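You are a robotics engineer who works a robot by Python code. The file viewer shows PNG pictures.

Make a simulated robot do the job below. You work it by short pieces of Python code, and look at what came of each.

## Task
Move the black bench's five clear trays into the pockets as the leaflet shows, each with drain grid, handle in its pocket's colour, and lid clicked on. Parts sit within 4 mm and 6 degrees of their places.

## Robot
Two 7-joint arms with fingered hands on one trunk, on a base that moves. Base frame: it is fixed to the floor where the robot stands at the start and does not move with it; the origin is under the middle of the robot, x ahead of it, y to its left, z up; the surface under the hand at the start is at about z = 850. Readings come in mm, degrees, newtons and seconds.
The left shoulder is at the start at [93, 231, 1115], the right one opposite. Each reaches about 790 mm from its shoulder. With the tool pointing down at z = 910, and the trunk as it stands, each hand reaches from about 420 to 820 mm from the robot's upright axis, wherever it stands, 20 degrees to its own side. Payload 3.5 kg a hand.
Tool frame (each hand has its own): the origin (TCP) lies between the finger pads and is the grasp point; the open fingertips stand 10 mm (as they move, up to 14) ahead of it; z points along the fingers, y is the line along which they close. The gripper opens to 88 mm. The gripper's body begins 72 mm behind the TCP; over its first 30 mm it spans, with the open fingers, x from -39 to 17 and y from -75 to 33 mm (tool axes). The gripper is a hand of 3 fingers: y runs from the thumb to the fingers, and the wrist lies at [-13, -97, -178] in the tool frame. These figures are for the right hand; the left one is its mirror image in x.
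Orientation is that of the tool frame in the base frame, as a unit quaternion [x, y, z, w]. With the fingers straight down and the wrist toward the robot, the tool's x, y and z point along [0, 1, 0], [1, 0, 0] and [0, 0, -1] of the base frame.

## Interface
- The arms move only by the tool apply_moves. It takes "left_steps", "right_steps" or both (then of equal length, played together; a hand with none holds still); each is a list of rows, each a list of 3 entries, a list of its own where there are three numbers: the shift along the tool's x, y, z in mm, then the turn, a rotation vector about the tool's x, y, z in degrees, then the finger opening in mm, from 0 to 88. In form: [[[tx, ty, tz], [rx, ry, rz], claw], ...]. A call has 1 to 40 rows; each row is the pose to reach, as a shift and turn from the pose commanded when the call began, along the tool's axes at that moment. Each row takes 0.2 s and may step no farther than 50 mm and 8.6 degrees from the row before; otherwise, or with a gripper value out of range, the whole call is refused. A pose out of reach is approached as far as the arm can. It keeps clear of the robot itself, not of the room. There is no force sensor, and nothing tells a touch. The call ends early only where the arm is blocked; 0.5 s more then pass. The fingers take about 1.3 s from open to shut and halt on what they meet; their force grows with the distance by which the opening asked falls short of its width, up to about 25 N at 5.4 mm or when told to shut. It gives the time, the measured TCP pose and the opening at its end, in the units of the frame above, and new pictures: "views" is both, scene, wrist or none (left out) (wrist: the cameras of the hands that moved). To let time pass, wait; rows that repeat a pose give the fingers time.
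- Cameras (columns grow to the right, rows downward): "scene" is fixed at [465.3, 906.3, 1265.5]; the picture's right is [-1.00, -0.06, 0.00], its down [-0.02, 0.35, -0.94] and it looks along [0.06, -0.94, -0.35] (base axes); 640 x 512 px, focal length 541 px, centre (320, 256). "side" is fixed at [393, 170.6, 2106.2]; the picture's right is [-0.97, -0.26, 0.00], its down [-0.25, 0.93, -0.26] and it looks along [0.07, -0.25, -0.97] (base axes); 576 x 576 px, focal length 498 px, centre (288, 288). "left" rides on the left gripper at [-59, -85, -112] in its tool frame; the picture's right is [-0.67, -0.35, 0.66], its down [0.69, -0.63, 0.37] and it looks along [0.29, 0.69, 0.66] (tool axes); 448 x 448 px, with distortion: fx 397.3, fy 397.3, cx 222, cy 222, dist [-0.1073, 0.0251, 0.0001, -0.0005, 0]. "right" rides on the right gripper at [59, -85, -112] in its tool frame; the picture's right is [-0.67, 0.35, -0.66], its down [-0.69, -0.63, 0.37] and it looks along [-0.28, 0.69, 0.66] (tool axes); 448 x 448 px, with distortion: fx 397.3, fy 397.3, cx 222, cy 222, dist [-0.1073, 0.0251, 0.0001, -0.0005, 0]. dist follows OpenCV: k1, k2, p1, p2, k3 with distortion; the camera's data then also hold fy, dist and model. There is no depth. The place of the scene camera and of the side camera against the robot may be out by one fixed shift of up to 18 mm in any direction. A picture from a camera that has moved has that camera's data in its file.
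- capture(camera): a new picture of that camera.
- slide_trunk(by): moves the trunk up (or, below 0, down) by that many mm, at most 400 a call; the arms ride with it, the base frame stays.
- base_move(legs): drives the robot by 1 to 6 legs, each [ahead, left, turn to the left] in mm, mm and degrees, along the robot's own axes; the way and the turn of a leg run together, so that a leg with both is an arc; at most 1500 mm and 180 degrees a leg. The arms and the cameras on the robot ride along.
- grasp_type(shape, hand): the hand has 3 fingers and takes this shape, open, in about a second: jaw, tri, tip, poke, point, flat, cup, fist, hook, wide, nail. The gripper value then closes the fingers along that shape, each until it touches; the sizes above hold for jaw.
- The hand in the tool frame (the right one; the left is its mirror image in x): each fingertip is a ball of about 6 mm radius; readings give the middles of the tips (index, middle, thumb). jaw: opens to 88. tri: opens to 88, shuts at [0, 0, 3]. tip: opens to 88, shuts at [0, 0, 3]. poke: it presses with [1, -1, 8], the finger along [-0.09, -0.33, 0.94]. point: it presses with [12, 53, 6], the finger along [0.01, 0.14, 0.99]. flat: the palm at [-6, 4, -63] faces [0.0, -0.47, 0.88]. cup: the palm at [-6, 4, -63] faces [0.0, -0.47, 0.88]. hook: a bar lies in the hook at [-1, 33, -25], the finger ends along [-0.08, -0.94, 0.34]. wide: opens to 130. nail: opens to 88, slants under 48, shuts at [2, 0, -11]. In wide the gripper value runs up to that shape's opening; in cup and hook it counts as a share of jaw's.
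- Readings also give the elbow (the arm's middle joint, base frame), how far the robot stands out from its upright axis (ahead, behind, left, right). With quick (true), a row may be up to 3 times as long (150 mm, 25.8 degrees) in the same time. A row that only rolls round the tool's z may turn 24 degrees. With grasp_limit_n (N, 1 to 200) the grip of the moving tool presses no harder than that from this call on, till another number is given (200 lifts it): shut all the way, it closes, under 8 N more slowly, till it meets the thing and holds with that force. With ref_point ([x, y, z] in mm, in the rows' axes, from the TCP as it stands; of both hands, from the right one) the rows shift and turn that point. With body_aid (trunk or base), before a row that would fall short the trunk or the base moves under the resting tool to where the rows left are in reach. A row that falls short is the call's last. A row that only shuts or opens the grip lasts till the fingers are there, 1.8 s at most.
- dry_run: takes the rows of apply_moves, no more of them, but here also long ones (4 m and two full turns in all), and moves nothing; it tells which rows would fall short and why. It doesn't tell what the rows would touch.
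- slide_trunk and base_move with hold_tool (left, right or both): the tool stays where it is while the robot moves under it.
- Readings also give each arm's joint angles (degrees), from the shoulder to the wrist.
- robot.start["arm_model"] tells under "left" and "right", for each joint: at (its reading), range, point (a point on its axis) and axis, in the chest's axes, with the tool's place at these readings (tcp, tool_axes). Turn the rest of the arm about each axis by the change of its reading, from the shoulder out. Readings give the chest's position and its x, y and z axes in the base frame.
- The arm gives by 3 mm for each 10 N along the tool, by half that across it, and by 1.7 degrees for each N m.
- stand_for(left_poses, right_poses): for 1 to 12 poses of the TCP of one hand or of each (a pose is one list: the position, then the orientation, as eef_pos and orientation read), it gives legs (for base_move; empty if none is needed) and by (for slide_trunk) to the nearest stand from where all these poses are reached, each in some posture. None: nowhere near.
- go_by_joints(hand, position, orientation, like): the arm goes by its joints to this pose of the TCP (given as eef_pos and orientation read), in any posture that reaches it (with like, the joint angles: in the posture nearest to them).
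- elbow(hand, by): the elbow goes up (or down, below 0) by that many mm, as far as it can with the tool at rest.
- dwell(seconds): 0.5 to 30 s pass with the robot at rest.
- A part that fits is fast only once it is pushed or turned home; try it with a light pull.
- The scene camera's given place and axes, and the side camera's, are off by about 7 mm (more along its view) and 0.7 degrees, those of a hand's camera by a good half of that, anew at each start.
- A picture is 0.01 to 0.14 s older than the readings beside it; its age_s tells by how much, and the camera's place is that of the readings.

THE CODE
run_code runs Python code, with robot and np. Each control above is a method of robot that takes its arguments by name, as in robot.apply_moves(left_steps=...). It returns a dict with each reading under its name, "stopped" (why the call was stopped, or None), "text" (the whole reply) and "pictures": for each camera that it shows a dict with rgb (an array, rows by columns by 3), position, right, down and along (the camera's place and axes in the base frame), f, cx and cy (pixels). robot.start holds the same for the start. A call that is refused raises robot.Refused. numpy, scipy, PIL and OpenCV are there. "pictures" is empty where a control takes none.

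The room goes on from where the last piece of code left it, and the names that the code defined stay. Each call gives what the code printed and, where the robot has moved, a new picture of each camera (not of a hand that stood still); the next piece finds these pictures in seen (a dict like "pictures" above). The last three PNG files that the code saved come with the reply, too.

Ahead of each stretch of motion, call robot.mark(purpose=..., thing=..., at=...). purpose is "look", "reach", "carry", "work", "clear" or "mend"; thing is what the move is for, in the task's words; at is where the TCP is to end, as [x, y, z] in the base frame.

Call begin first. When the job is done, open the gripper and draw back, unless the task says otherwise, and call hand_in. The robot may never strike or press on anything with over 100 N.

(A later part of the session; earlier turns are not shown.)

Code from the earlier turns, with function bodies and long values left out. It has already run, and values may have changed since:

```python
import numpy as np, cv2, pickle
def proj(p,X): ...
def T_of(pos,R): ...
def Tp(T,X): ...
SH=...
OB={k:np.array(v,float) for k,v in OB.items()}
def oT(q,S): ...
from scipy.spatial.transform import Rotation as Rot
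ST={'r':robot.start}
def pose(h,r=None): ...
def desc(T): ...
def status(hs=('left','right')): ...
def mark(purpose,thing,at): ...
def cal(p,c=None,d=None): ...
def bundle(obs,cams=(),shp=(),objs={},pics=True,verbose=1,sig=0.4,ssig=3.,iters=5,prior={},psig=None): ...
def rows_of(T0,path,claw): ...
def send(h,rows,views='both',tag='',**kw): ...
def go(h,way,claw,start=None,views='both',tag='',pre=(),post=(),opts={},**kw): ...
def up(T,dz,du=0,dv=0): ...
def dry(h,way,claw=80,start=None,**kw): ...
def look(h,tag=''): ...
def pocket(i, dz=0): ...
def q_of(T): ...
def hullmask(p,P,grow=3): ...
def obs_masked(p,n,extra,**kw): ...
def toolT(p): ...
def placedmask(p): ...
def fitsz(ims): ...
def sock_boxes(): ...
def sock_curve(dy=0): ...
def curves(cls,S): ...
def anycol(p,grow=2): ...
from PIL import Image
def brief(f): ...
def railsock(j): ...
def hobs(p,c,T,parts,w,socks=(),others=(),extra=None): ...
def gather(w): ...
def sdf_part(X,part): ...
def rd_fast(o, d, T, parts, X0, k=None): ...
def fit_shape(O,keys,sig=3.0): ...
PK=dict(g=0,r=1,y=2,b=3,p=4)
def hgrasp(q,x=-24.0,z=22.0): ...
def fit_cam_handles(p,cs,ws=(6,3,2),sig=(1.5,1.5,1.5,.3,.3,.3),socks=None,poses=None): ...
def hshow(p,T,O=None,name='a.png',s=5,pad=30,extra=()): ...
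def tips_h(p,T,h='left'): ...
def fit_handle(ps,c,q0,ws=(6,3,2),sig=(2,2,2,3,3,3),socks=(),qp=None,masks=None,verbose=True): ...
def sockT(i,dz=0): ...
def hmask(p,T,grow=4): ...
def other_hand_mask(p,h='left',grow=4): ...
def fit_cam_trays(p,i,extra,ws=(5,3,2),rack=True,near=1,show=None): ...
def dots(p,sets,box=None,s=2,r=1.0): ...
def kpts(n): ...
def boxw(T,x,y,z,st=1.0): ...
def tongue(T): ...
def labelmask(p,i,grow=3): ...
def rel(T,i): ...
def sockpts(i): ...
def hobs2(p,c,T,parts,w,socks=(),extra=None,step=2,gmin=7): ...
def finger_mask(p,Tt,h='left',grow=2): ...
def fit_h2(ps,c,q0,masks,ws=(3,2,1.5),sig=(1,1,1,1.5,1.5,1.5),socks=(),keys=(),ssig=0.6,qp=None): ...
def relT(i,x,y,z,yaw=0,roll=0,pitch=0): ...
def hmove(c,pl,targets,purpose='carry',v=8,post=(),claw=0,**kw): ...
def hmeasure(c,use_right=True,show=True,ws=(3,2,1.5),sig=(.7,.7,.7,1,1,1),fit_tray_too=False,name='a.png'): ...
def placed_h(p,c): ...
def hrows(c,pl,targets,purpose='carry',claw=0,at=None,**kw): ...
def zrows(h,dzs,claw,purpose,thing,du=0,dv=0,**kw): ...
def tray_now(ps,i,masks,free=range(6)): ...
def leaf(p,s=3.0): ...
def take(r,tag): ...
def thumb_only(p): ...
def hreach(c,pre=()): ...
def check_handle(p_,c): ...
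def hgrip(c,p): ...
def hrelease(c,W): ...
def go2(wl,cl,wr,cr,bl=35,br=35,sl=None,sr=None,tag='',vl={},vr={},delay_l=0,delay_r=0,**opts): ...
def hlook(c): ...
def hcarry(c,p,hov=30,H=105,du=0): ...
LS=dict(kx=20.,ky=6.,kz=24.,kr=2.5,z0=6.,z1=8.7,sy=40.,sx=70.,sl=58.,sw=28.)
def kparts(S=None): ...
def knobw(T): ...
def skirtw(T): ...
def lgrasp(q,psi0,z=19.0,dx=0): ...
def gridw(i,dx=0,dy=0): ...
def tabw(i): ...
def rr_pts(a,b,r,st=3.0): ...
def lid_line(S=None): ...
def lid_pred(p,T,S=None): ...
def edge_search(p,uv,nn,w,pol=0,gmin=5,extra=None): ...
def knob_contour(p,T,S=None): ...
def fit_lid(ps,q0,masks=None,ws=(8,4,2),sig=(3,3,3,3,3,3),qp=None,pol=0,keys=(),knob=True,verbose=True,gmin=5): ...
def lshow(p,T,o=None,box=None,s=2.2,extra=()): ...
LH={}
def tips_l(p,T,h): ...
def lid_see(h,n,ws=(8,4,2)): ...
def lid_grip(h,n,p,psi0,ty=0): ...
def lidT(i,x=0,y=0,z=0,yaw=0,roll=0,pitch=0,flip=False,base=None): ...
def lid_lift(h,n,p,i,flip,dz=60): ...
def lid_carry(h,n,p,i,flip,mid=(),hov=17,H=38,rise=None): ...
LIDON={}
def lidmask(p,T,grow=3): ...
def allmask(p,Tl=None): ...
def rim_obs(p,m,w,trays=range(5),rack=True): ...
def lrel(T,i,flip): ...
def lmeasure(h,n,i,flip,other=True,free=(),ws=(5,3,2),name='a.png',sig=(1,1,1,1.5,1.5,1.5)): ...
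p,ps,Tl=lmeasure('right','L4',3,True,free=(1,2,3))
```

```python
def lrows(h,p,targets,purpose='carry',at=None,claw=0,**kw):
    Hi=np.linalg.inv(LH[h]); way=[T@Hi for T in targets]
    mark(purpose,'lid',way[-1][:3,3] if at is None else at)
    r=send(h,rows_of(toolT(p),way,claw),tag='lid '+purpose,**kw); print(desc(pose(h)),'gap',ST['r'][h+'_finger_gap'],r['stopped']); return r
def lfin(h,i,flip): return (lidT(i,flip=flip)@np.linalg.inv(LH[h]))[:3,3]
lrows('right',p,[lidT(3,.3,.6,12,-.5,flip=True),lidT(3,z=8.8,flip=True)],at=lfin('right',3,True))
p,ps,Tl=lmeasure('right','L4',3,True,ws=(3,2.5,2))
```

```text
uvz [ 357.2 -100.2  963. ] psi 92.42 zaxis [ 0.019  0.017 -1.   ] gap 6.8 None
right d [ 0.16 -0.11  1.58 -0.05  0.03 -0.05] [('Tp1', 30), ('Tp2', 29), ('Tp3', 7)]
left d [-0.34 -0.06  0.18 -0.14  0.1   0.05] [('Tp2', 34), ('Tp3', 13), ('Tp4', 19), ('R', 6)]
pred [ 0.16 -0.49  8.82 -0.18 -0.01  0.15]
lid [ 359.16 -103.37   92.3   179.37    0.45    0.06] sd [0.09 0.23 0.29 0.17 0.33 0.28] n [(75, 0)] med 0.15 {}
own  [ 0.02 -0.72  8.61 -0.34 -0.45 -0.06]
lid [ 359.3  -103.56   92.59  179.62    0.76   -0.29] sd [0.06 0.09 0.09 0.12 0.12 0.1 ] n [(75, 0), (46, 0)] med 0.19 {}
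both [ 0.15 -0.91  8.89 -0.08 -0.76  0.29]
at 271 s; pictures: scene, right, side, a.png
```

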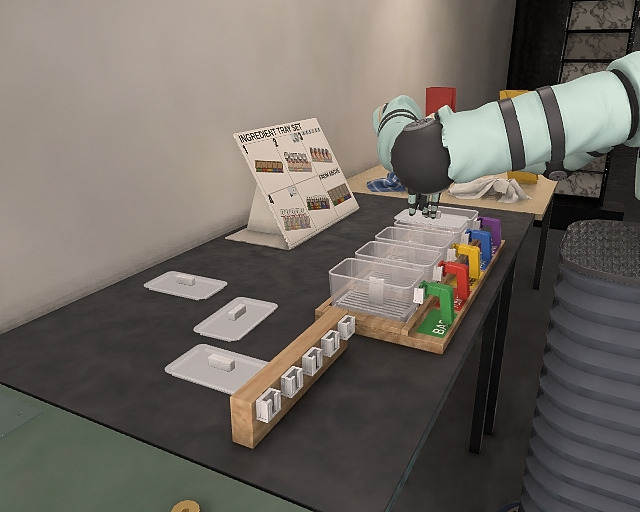

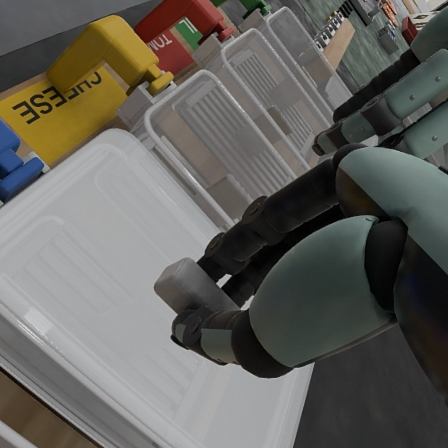

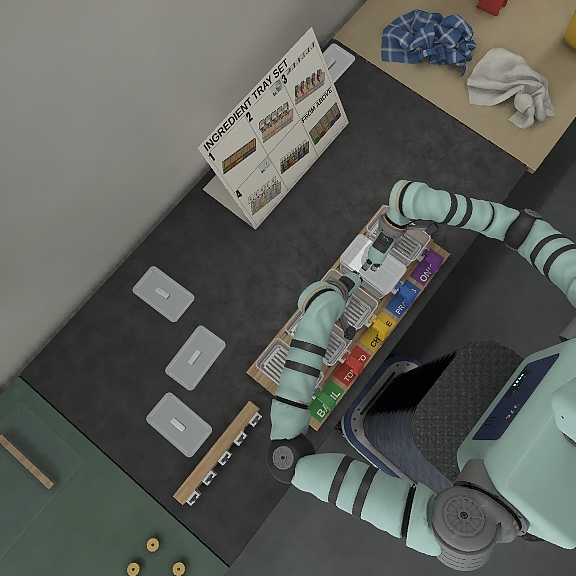

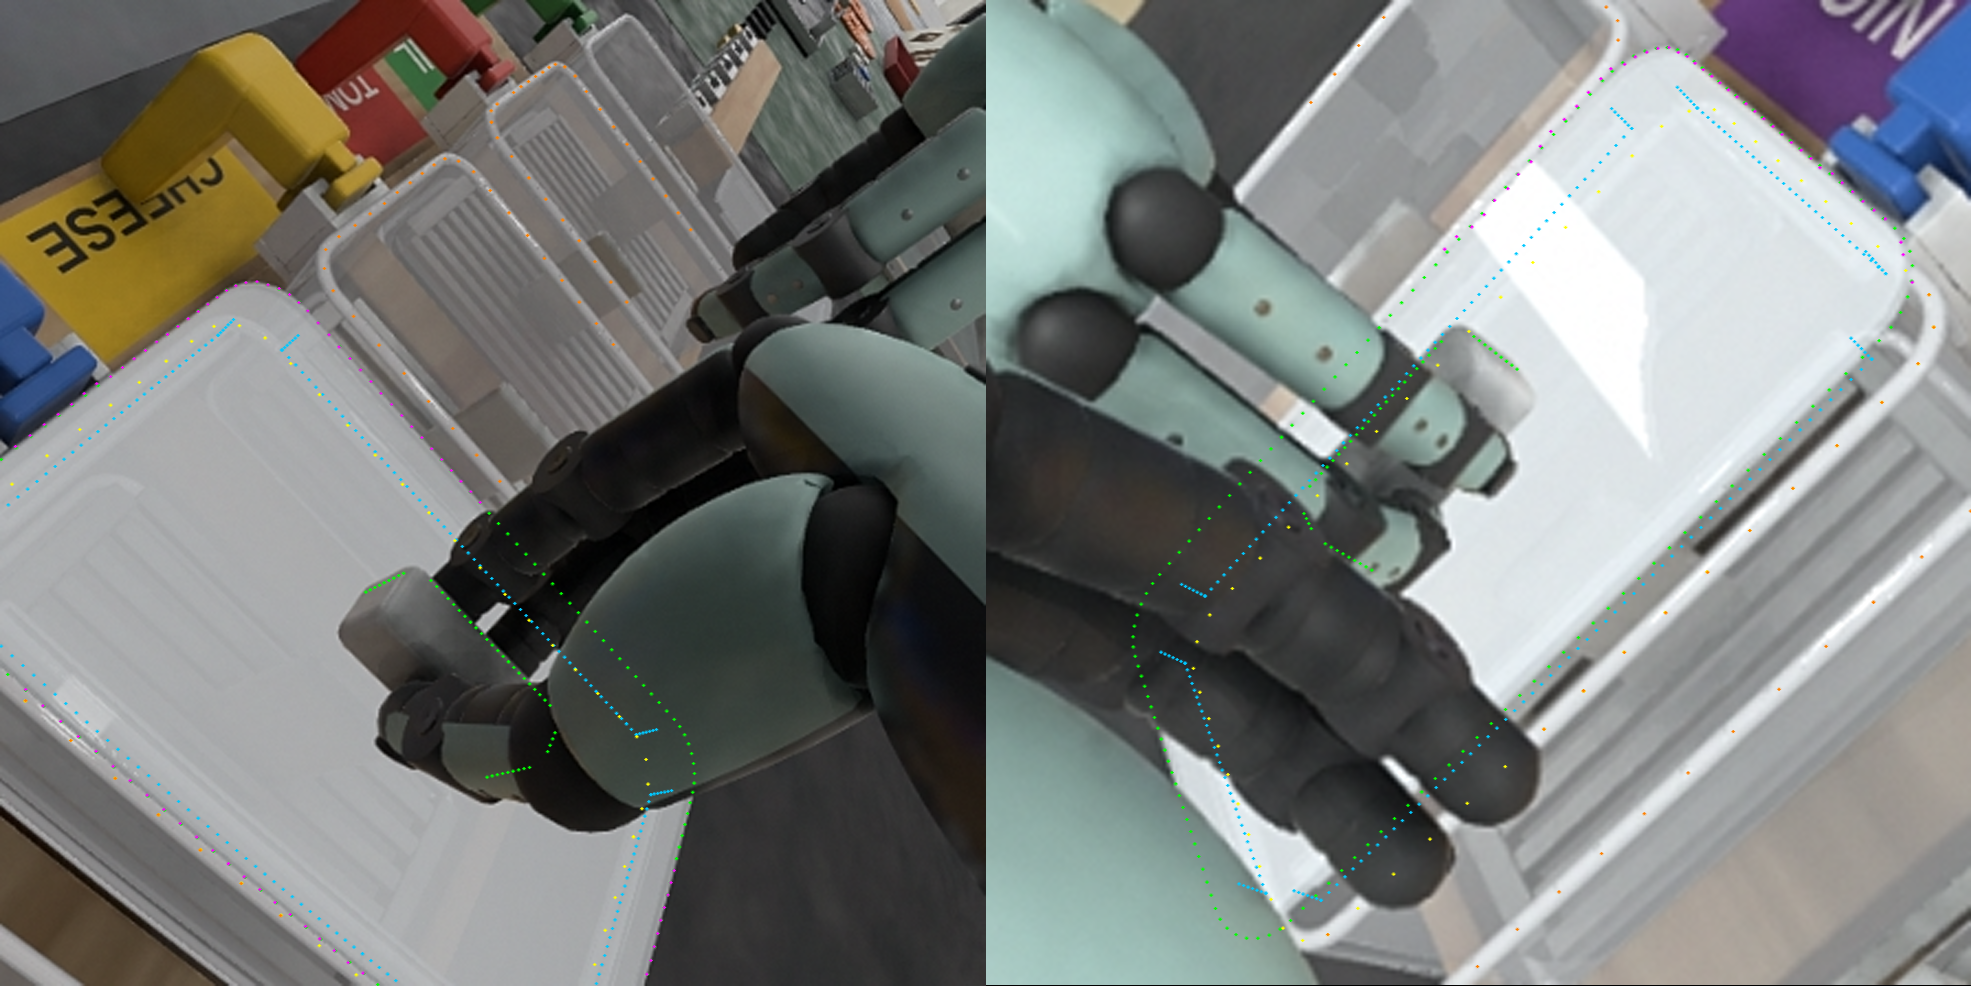

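```python
lrows('right',p,[lidT(3,0,-0.1,z,0,-.2,.1,flip=True) for z in (8.0,5.5,1.5)],at=lfin('right',3,True))
p,ps,Tl=lmeasure('right','L4',3,True,ws=(3,2.5,2))
```

```text
uvz [357.4 -99.1 956.2] psi 92.42 zaxis [ 0.028  0.021 -0.999] gap 7.6 None
right d [-0.03  0.14  0.13 -0.05 -0.01 -0.03] [('Tp1', 32), ('Tp2', 27)]
left d [-0.31  0.01  0.24 -0.13  0.1   0.05] [('Tp2', 34), ('Tp4', 24), ('R', 6)]
pred [ 0.03 -0.24  2.81 -0.09 -0.55 -0.14]
lid [ 359.19 -102.15   86.52  179.31   -0.17    0.5 ] sd [0.09 0.25 0.3  0.18 0.36 0.3 ] n [(74, 0)] med 0.17 {}
own  [ 0.04  0.5   2.82 -0.4   0.17 -0.5 ]
lid [ 359.18 -101.84   86.11  179.15   -0.61    0.85] sd [0.05 0.07 0.07 0.12 0.1  0.08] n [(74, 0), (48, 0)] med 0.21 {}
both [ 0.02  0.81  2.41 -0.56  0.61 -0.85]
at 272 s; pictures: scene, right, side, a.png
```

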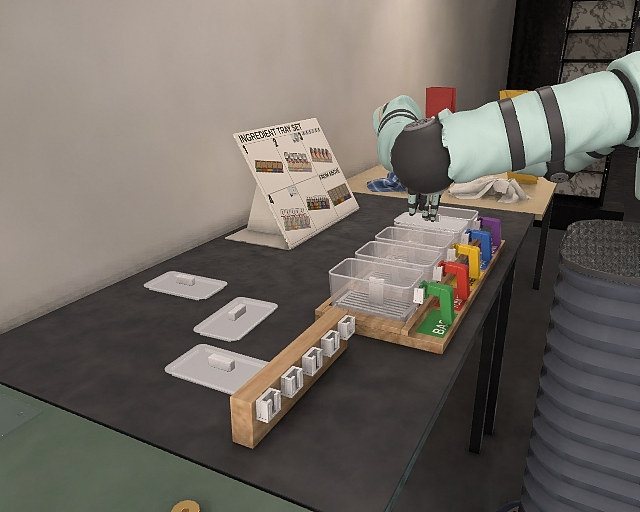

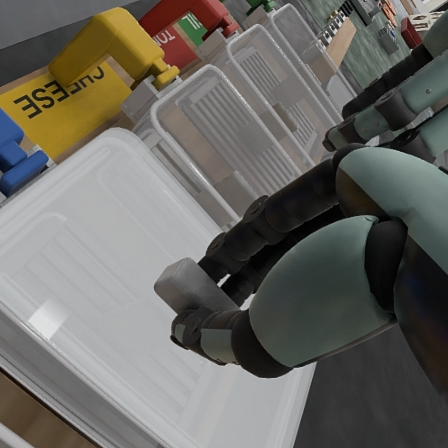

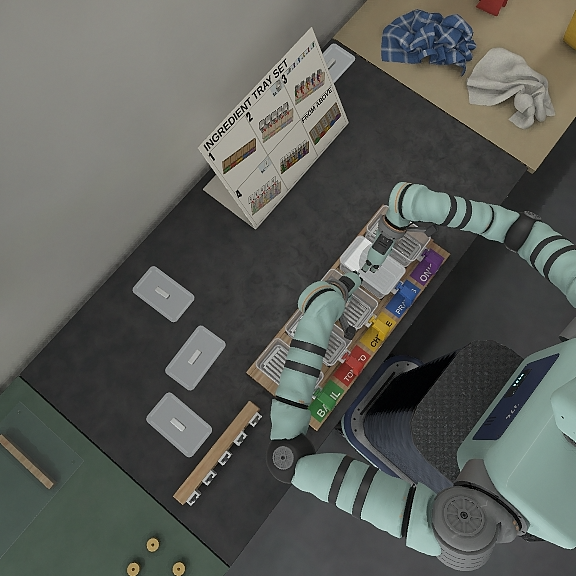

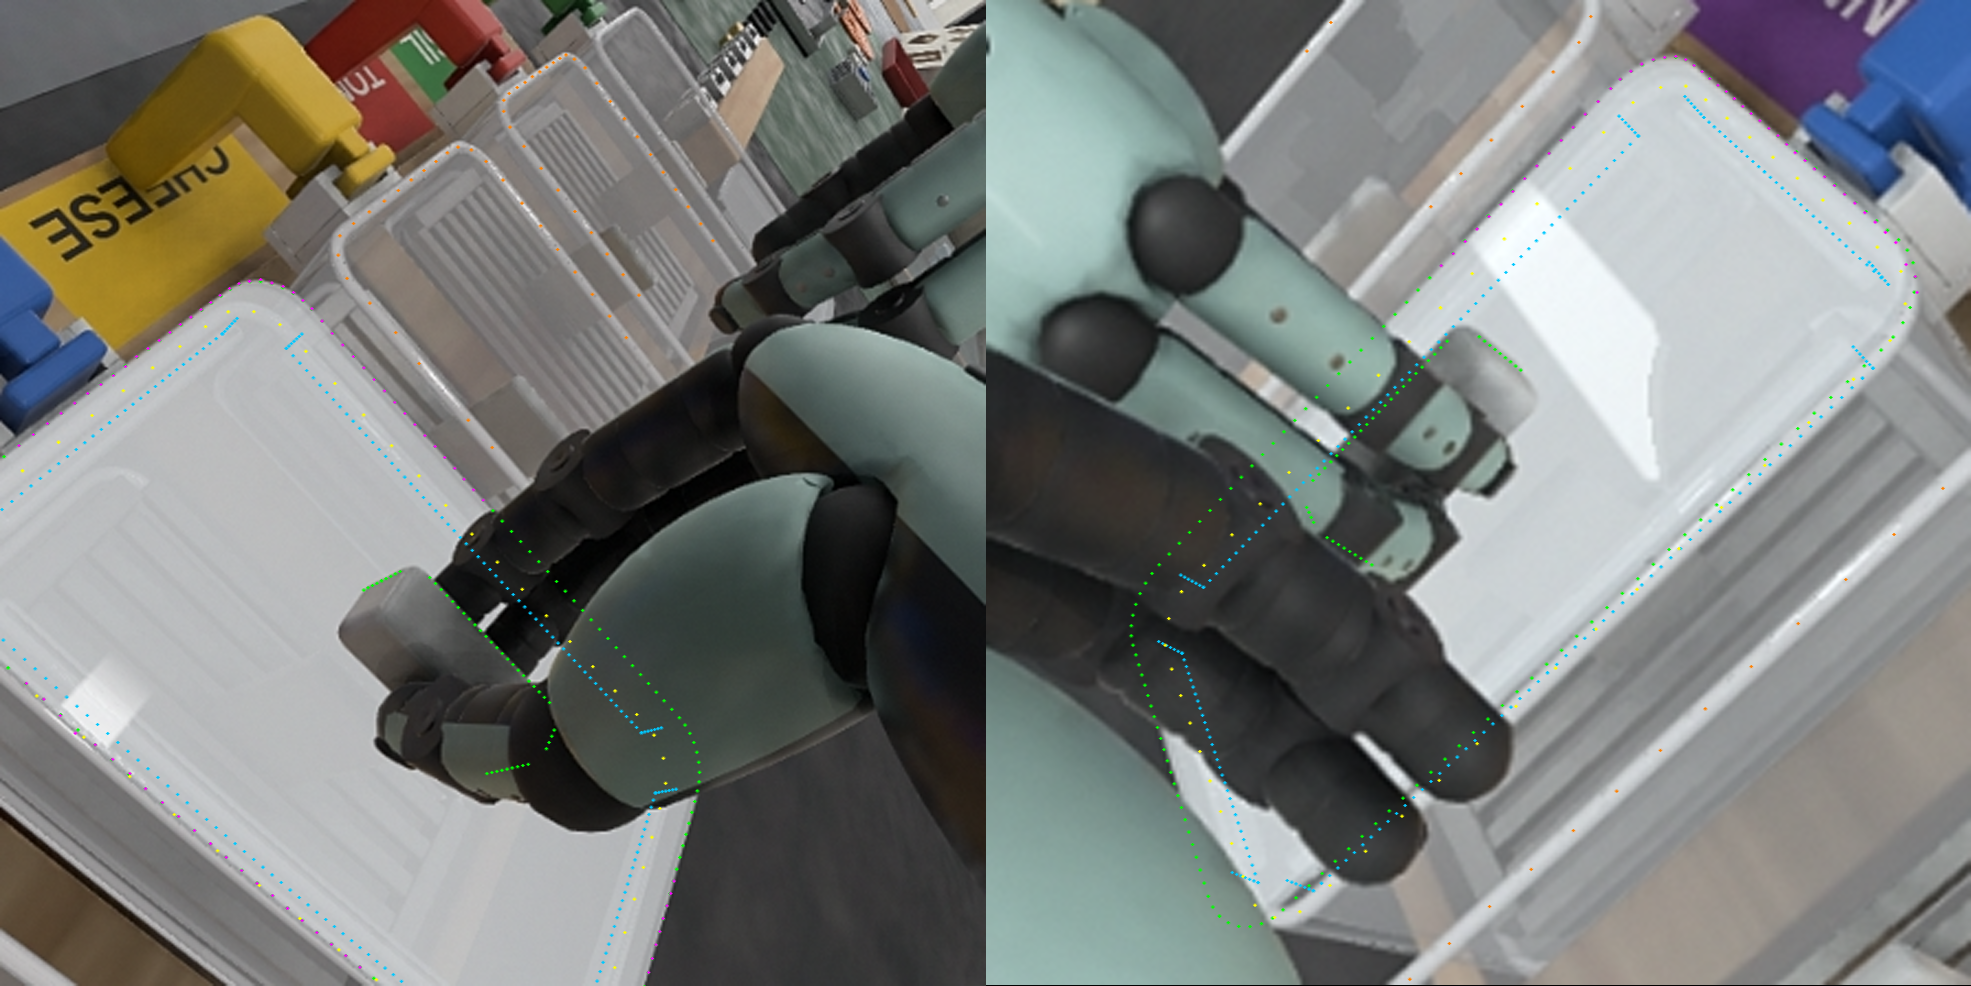

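```python
lrows('right',p,[lidT(3,0,0.1,z,-.1,0.2,-.3,flip=True) for z in (1.0,-1.5)],at=lfin('right',3,True))
p,ps,Tl=lmeasure('right','L4',3,True,ws=(4,2.5,2)); tips_l(p,Tl,'right')
```

```text
uvz [357.3 -98.5 953.7] psi 93.00 zaxis [ 0.017  0.016 -1.   ] gap 7.9 None
right d [ 0.6   0.55  0.14 -0.09  0.07  0.  ] [('Tp1', 27), ('Tp2', 27)]
left d [-0.33 -0.09  0.29 -0.16  0.12  0.06] [('Tp2', 34), ('Tp4', 24), ('R', 6)]
pred [ 0.28  1.24 -0.28 -0.02  0.39 -0.29]
lid [ 359.52 -101.82   83.75  179.47    0.67   -0.18] sd [0.09 0.25 0.3  0.17 0.35 0.3 ] n [(75, 0)] med 0.16 {}
own  [ 0.36  0.84  0.05 -0.24 -0.67  0.18]
lid [ 359.55 -101.82   83.71  179.37    0.63   -0.15] sd [0.05 0.07 0.07 0.12 0.09 0.08] n [(74, 0), (48, 0)] med 0.17 {}
both [ 0.4   0.84  0.01 -0.33 -0.63  0.15]
TCP in lid [ 1.1 -2.5 20.5] tips [[6.9, -9.7, 18.0], [-8.0, -10.3, 18.0], [-0.2, 12.4, 16.8]] gap 7.9
at 273 s; pictures: scene, side, a.png
```

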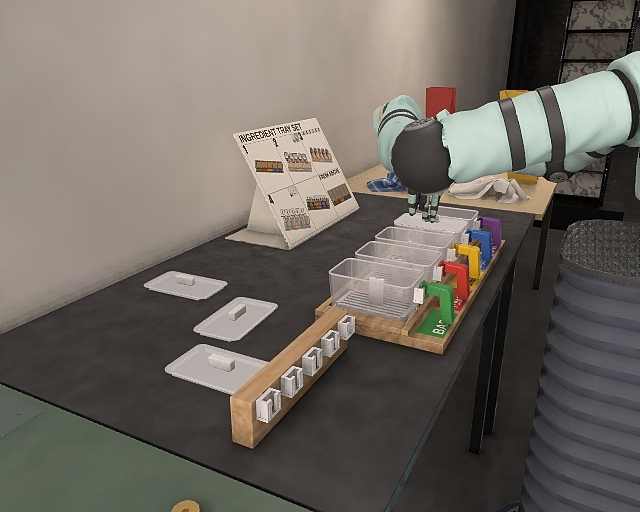

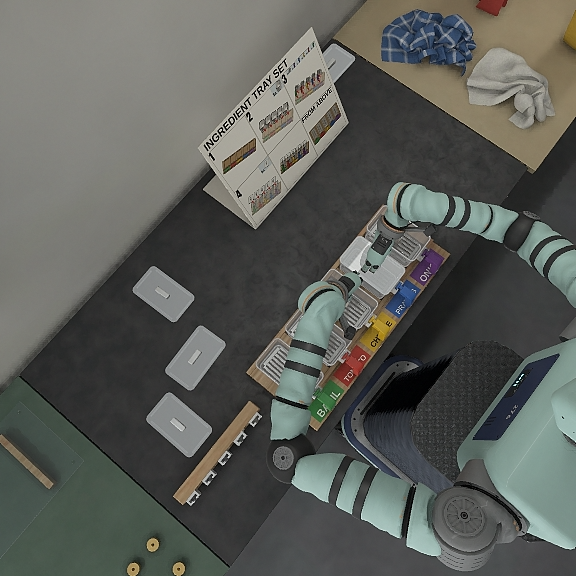

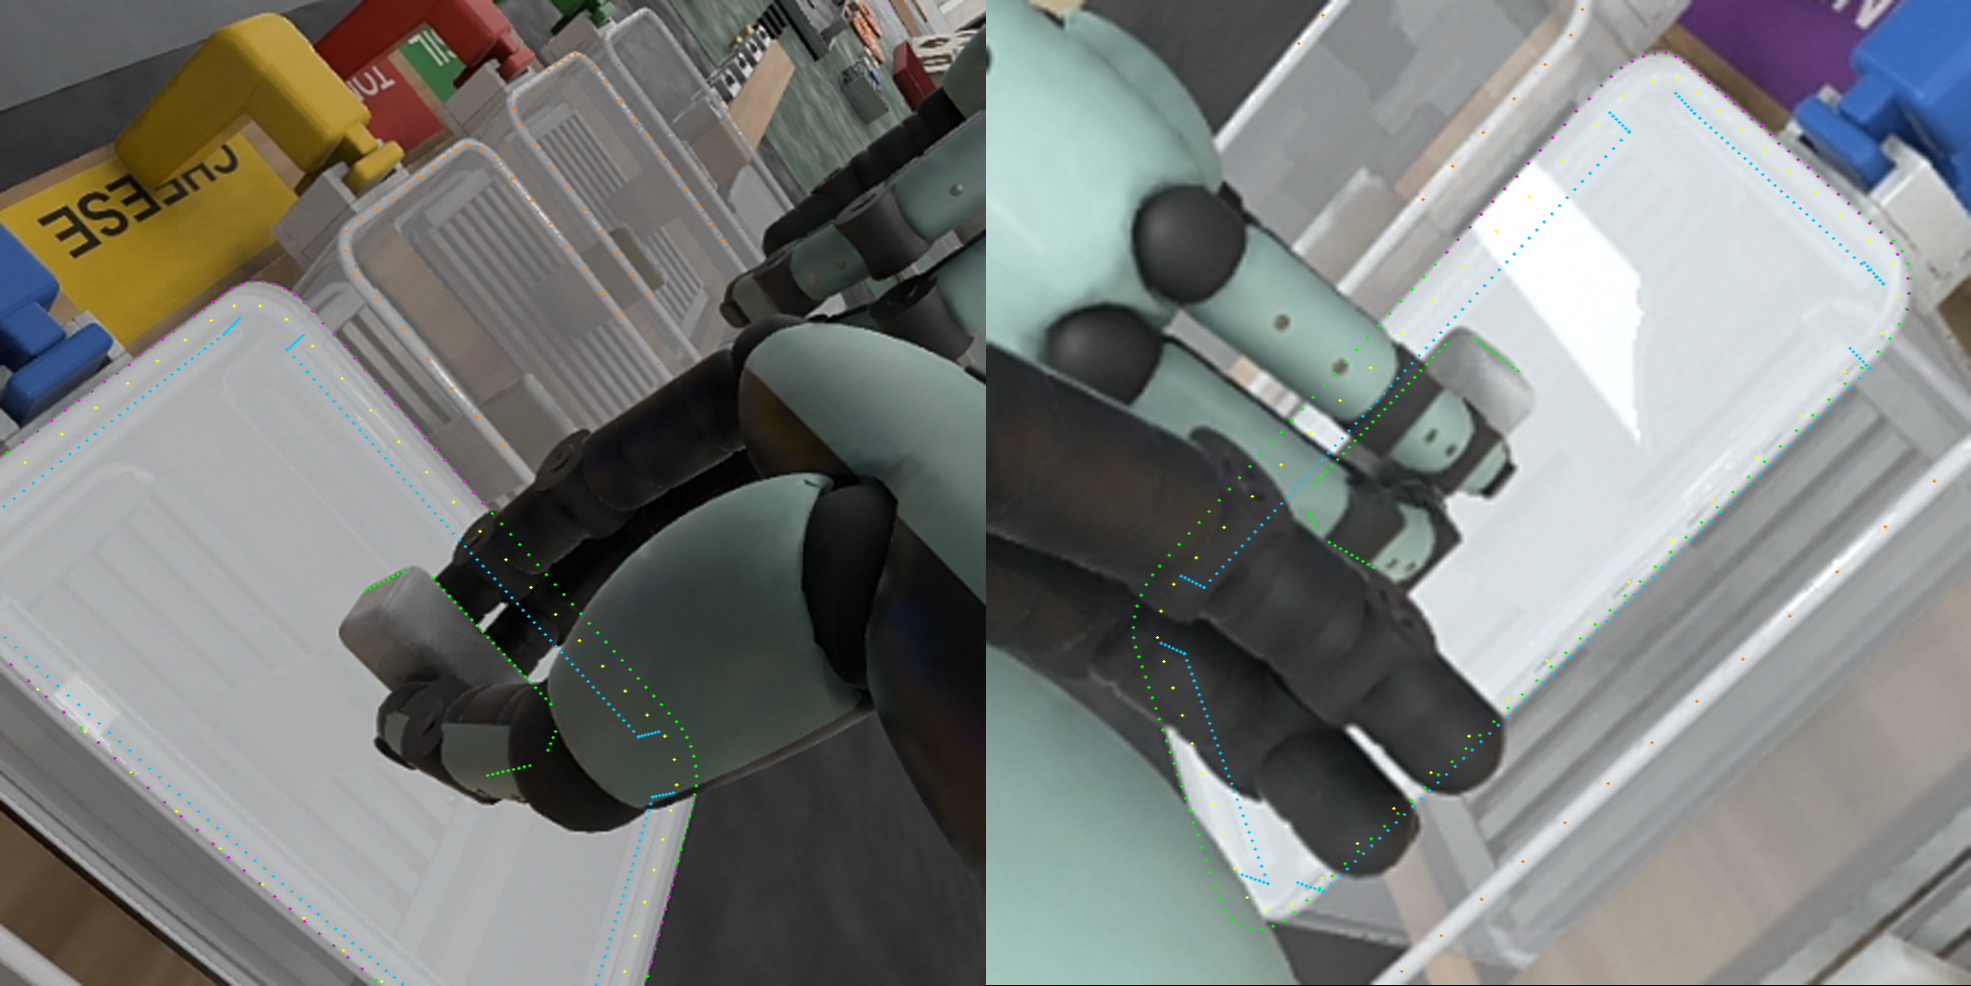

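```python
z_before=toolT(p)[2,3]
zrows('right',[-3,-6,-7.5,-7.5],0,'work','lid',grasp_limit_n=15)
p,ps,Tl=lmeasure('right','L4',3,True,ws=(6,3,2),sig=(1,1,2,1.5,1.5,1.5)); tips_l(p,Tl,'right'); print('tool went down',round(z_before-toolT(p)[2,3],2))
```

```text
uvz [356.2 -98.1 953. ] psi 92.89 zaxis [ 0.018  0.019 -1.   ] gap 8.5 None
right d [ 0.2   0.53  0.29 -0.06  0.   -0.03] [('Tp1', 29), ('Tp2', 26)]
left d [-0.36 -0.9   0.19 -0.14  0.09  0.04] [('Tp2', 34), ('Tp4', 24), ('R', 6)]
pred [-0.18  0.76 -0.42 -0.38 -0.54  0.02]
lid [ 359.45 -102.21   83.93  179.44    0.76   -0.13] sd [0.09 0.27 0.33 0.17 0.37 0.3 ] n [(74, 0)] med 0.17 {}
own  [ 0.3   0.44  0.23 -0.27 -0.76  0.13]
lid [ 359.51 -102.03   83.65  179.32    0.49    0.04] sd [0.06 0.08 0.07 0.12 0.09 0.08] n [(75, 0), (49, 0)] med 0.2 {}
both [ 0.36  0.63 -0.05 -0.39 -0.49 -0.04]
TCP in lid [ 1.6 -2.7 20.1] tips [[7.4, -9.9, 17.6], [-8.1, -9.0, 17.0], [0.9, 11.7, 18.2]] gap 8.5
tool went down 0.43
at 274 s; pictures: scene, side, a.png
```

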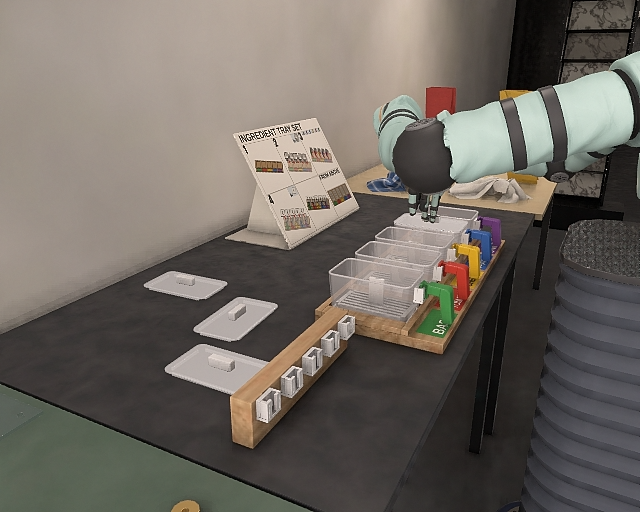

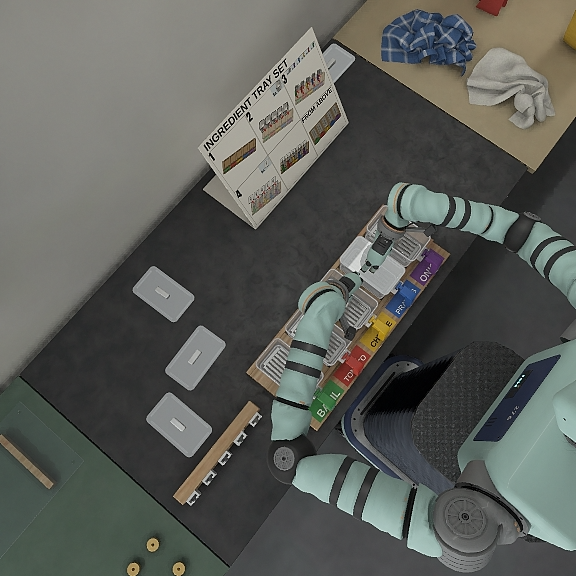

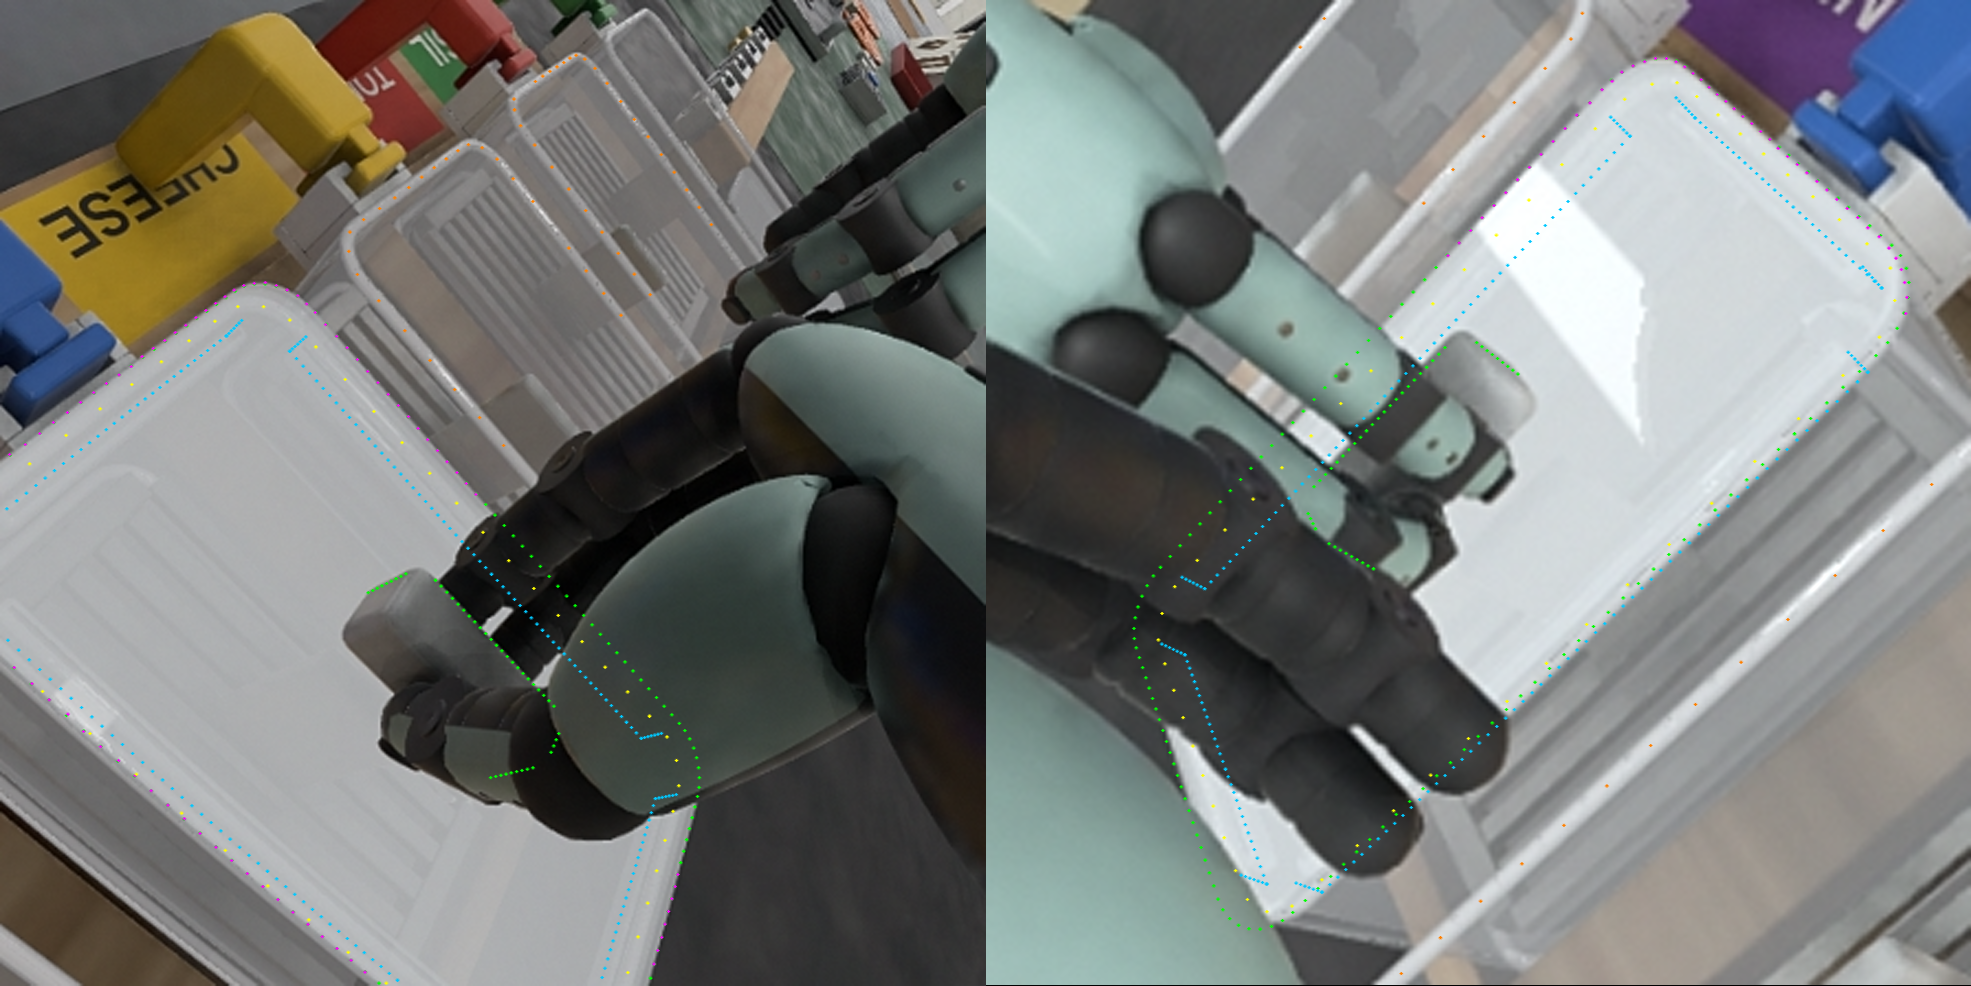

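```python
pl_before=ps[1]
zrows('right',[5,9,12.3],0,'work','lid')
p,ps,Tl=lmeasure('right','L4',3,True,ws=(4,3,2))
def handle_z(pics,c):
    i=PK[c]; T=relT(i,0.3,0,1.5,pitch=-1.5)
    q,O,_=fit_h2(pics,c,q_of(T),[None]*len(pics),ws=(6,3,2),sig=(1.5,1,3,1.5,1,2),socks=[sockT(i,2)]); r=rel(oT(q,SH),i); print(c,'handle rel',np.round(r,2)); return r
handle_z([pl_before],'b'); handle_z([ps[1]],'b')
Image.fromarray(fitsz([crop_ for crop_ in (dots(pl_before,[],box=(200,20,448,268),s=3.6),dots(ps[1],[],box=(200,20,448,268),s=3.6))])).save('b.png')
```

```text
uvz [ 357.1 -100.1  955.6] psi 92.89 zaxis [ 0.017  0.016 -1.   ] gap 8.6 None
right d [ 0.63  0.49  0.49 -0.11  0.02 -0.03] [('Tp1', 26), ('Tp2', 27)]
left d [-0.74 -1.04  1.39 -0.15  0.09  0.06] [('Tp2', 34), ('Tp4', 24), ('R', 6)]
pred [ 0.74 -1.01  3.21 -0.4  -0.62  0.07]
lid [ 359.51 -103.75   87.06  180.51    0.68    1.09] sd [0.09 0.23 0.29 0.17 0.34 0.3 ] n [(74, 0)] med 0.15 {}
own  [ 0.37 -1.1   3.36  0.79 -0.68 -1.09]
lid [ 359.46 -103.36   86.55  180.34    0.1     1.54] sd [0.05 0.07 0.07 0.12 0.1  0.08] n [(74, 0), (48, 0)] med 0.25 {}
both [ 0.31 -0.71  2.85  0.63 -0.1  -1.54]
handle [ 278.37 -102.2    57.99   -2.72   -0.59   -1.47] sd [0.23 0.65 0.71 0.61 0.63 0.28] n [105] med 0.45 {}
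b handle rel [ 0.52  0.04  0.41 -2.43 -0.59 -1.47]
handle [ 278.6  -105.68   57.69   -1.72   -0.19   -2.7 ] sd [0.37 1.04 1.   0.76 0.71 0.3 ] n [99] med 0.54 {}
b handle rel [ 0.76 -3.44  0.11 -1.43 -0.19 -2.7 ]
at 275 s; pictures: scene, right, side, a.png, b.png
```

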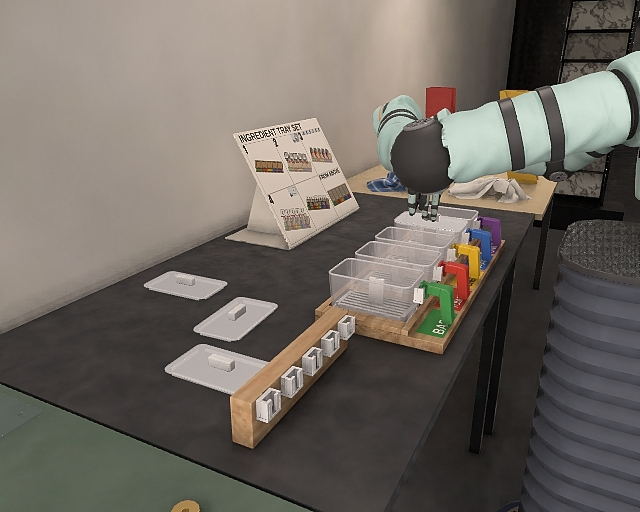

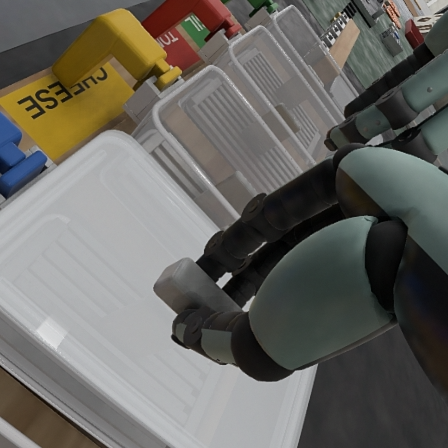

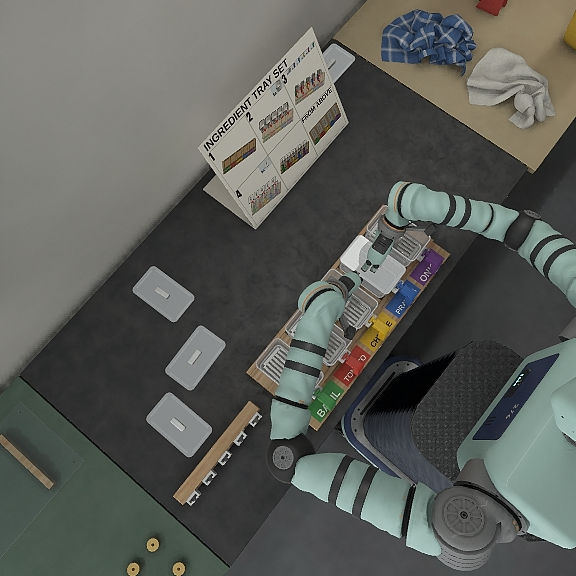

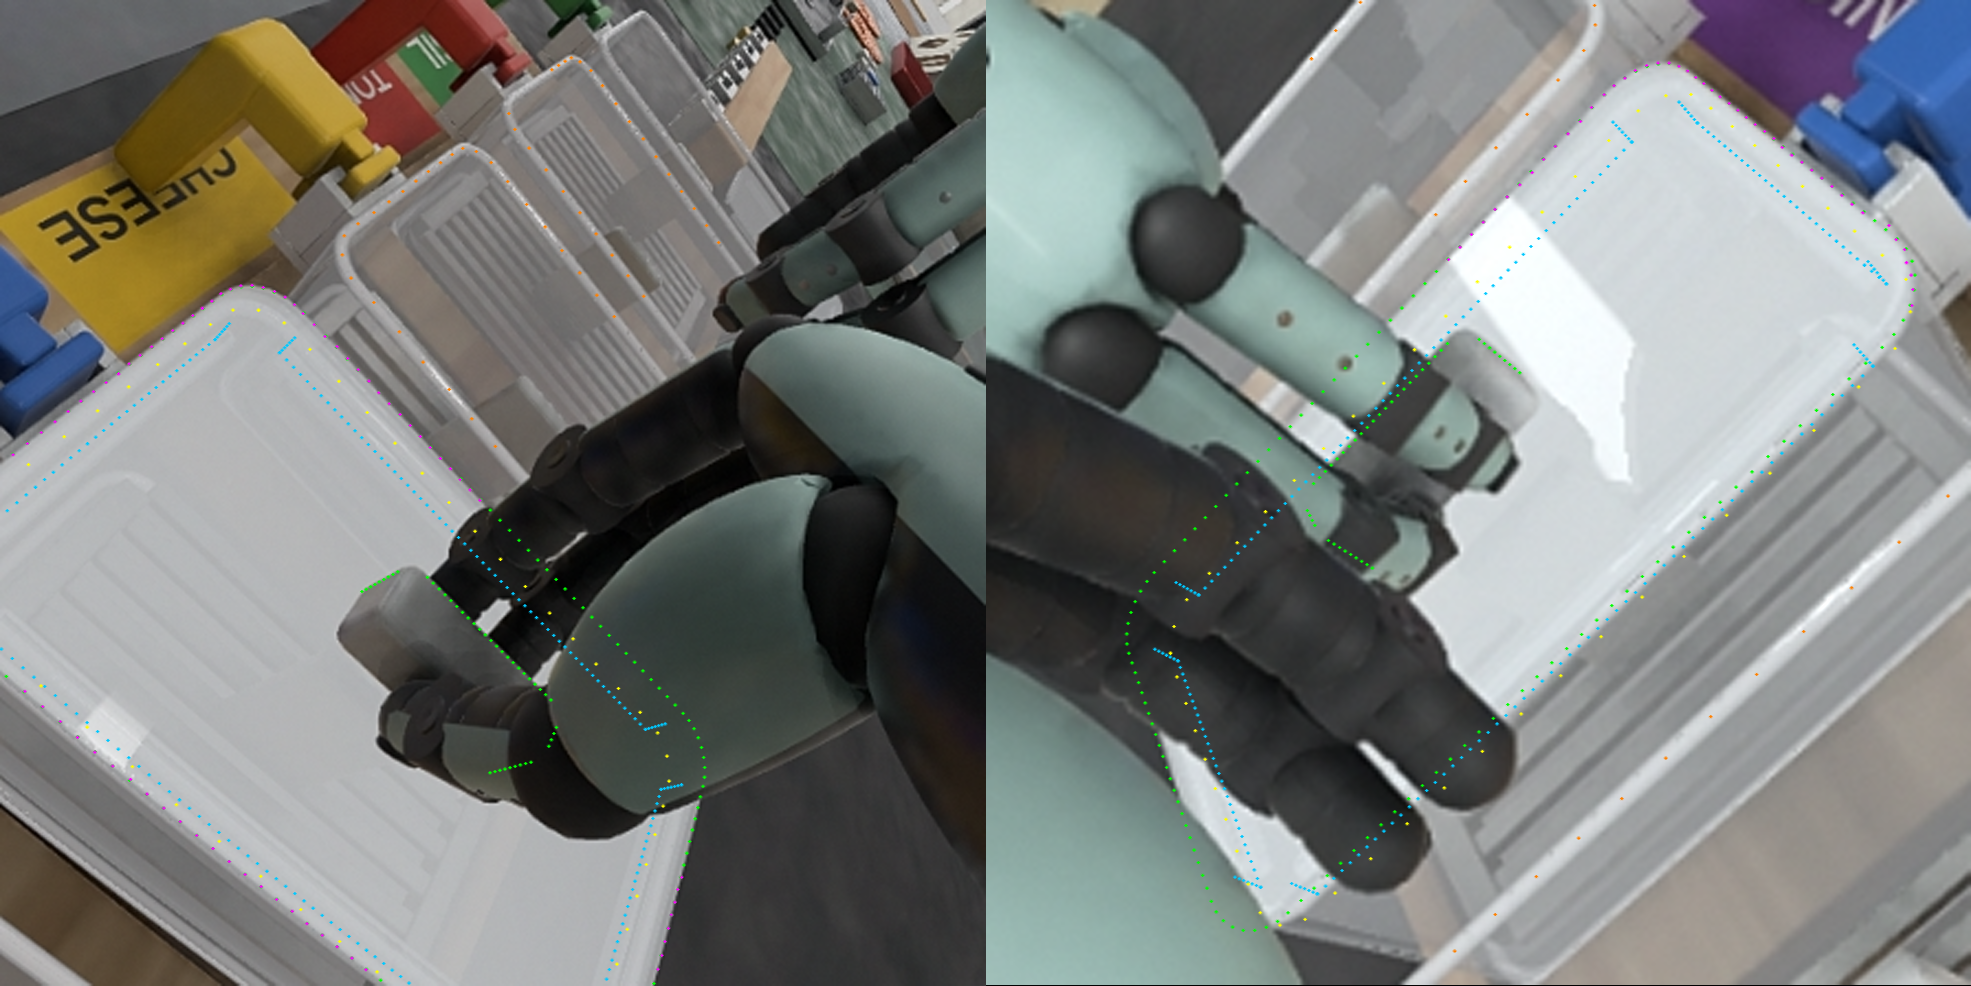

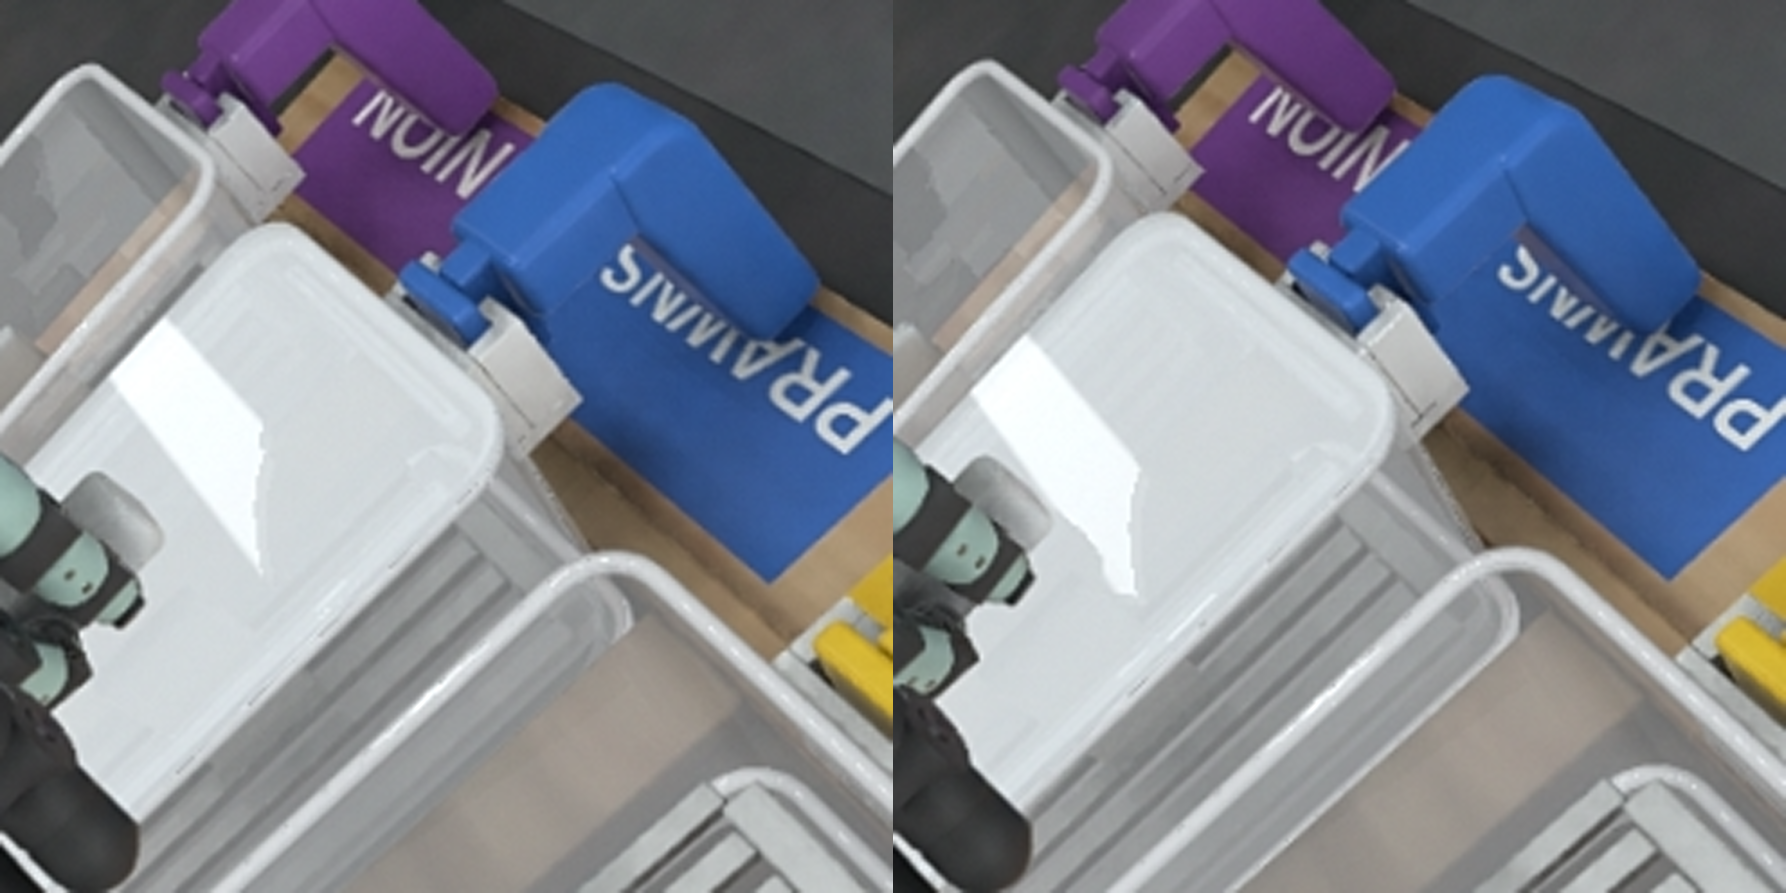

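```python
print(np.round(q_of(pocket(3,0)),2))
def lid_setdown(h,p,i,flip,off=(0.15,0.25)):
    b=pocket(i,0); lrows(h,p,[lidT(i,off[0],off[1],1.5,0,0,-.5,flip=flip,base=b),lidT(i,off[0],off[1],-0.8,flip=flip,base=b)],purpose='work')
lid_setdown('right',p,3,True)
p,ps,Tl=lmeasure('right','L4',3,True,ws=(4,3,2)); print('lid vs pocket',np.round(q_of(Tl)[[0,1,3]]-q_of(pocket(3,0))[[0,1,3]],2))
```

```text
[ 359.31 -104.21   17.98   -0.28    0.      0.  ]
uvz [ 358.1 -100.6  953.5] psi 92.30 zaxis [-0.     0.018 -1.   ] gap 8.6 None
right d [ 0.31  0.53  0.38 -0.06 -0.   -0.05] [('Tp1', 27), ('Tp2', 28)]
left d [-0.77 -1.02  1.38 -0.15  0.1   0.06] [('Tp2', 34), ('Tp4', 25), ('R', 6)]
pred [ 0.49 -1.05 -0.2   0.09 -0.03 -0.43]
lid [ 359.65 -104.05   83.98  180.39    0.73   -0.13] sd [0.1  0.24 0.3  0.18 0.35 0.3 ] n [(74, 0)] med 0.17 {}
own  [ 0.5  -1.4   0.29  0.68 -0.73  0.13]
lid [ 359.68 -103.85   83.67  180.25    0.4     0.1 ] sd [0.06 0.07 0.07 0.12 0.1  0.08] n [(74, 0), (51, 0)] med 0.23 {}
both [ 0.54 -1.19 -0.03  0.54 -0.4  -0.1 ]
lid vs pocket [   0.37    0.36 -179.47]
at 275 s; pictures: scene, side, a.png
```

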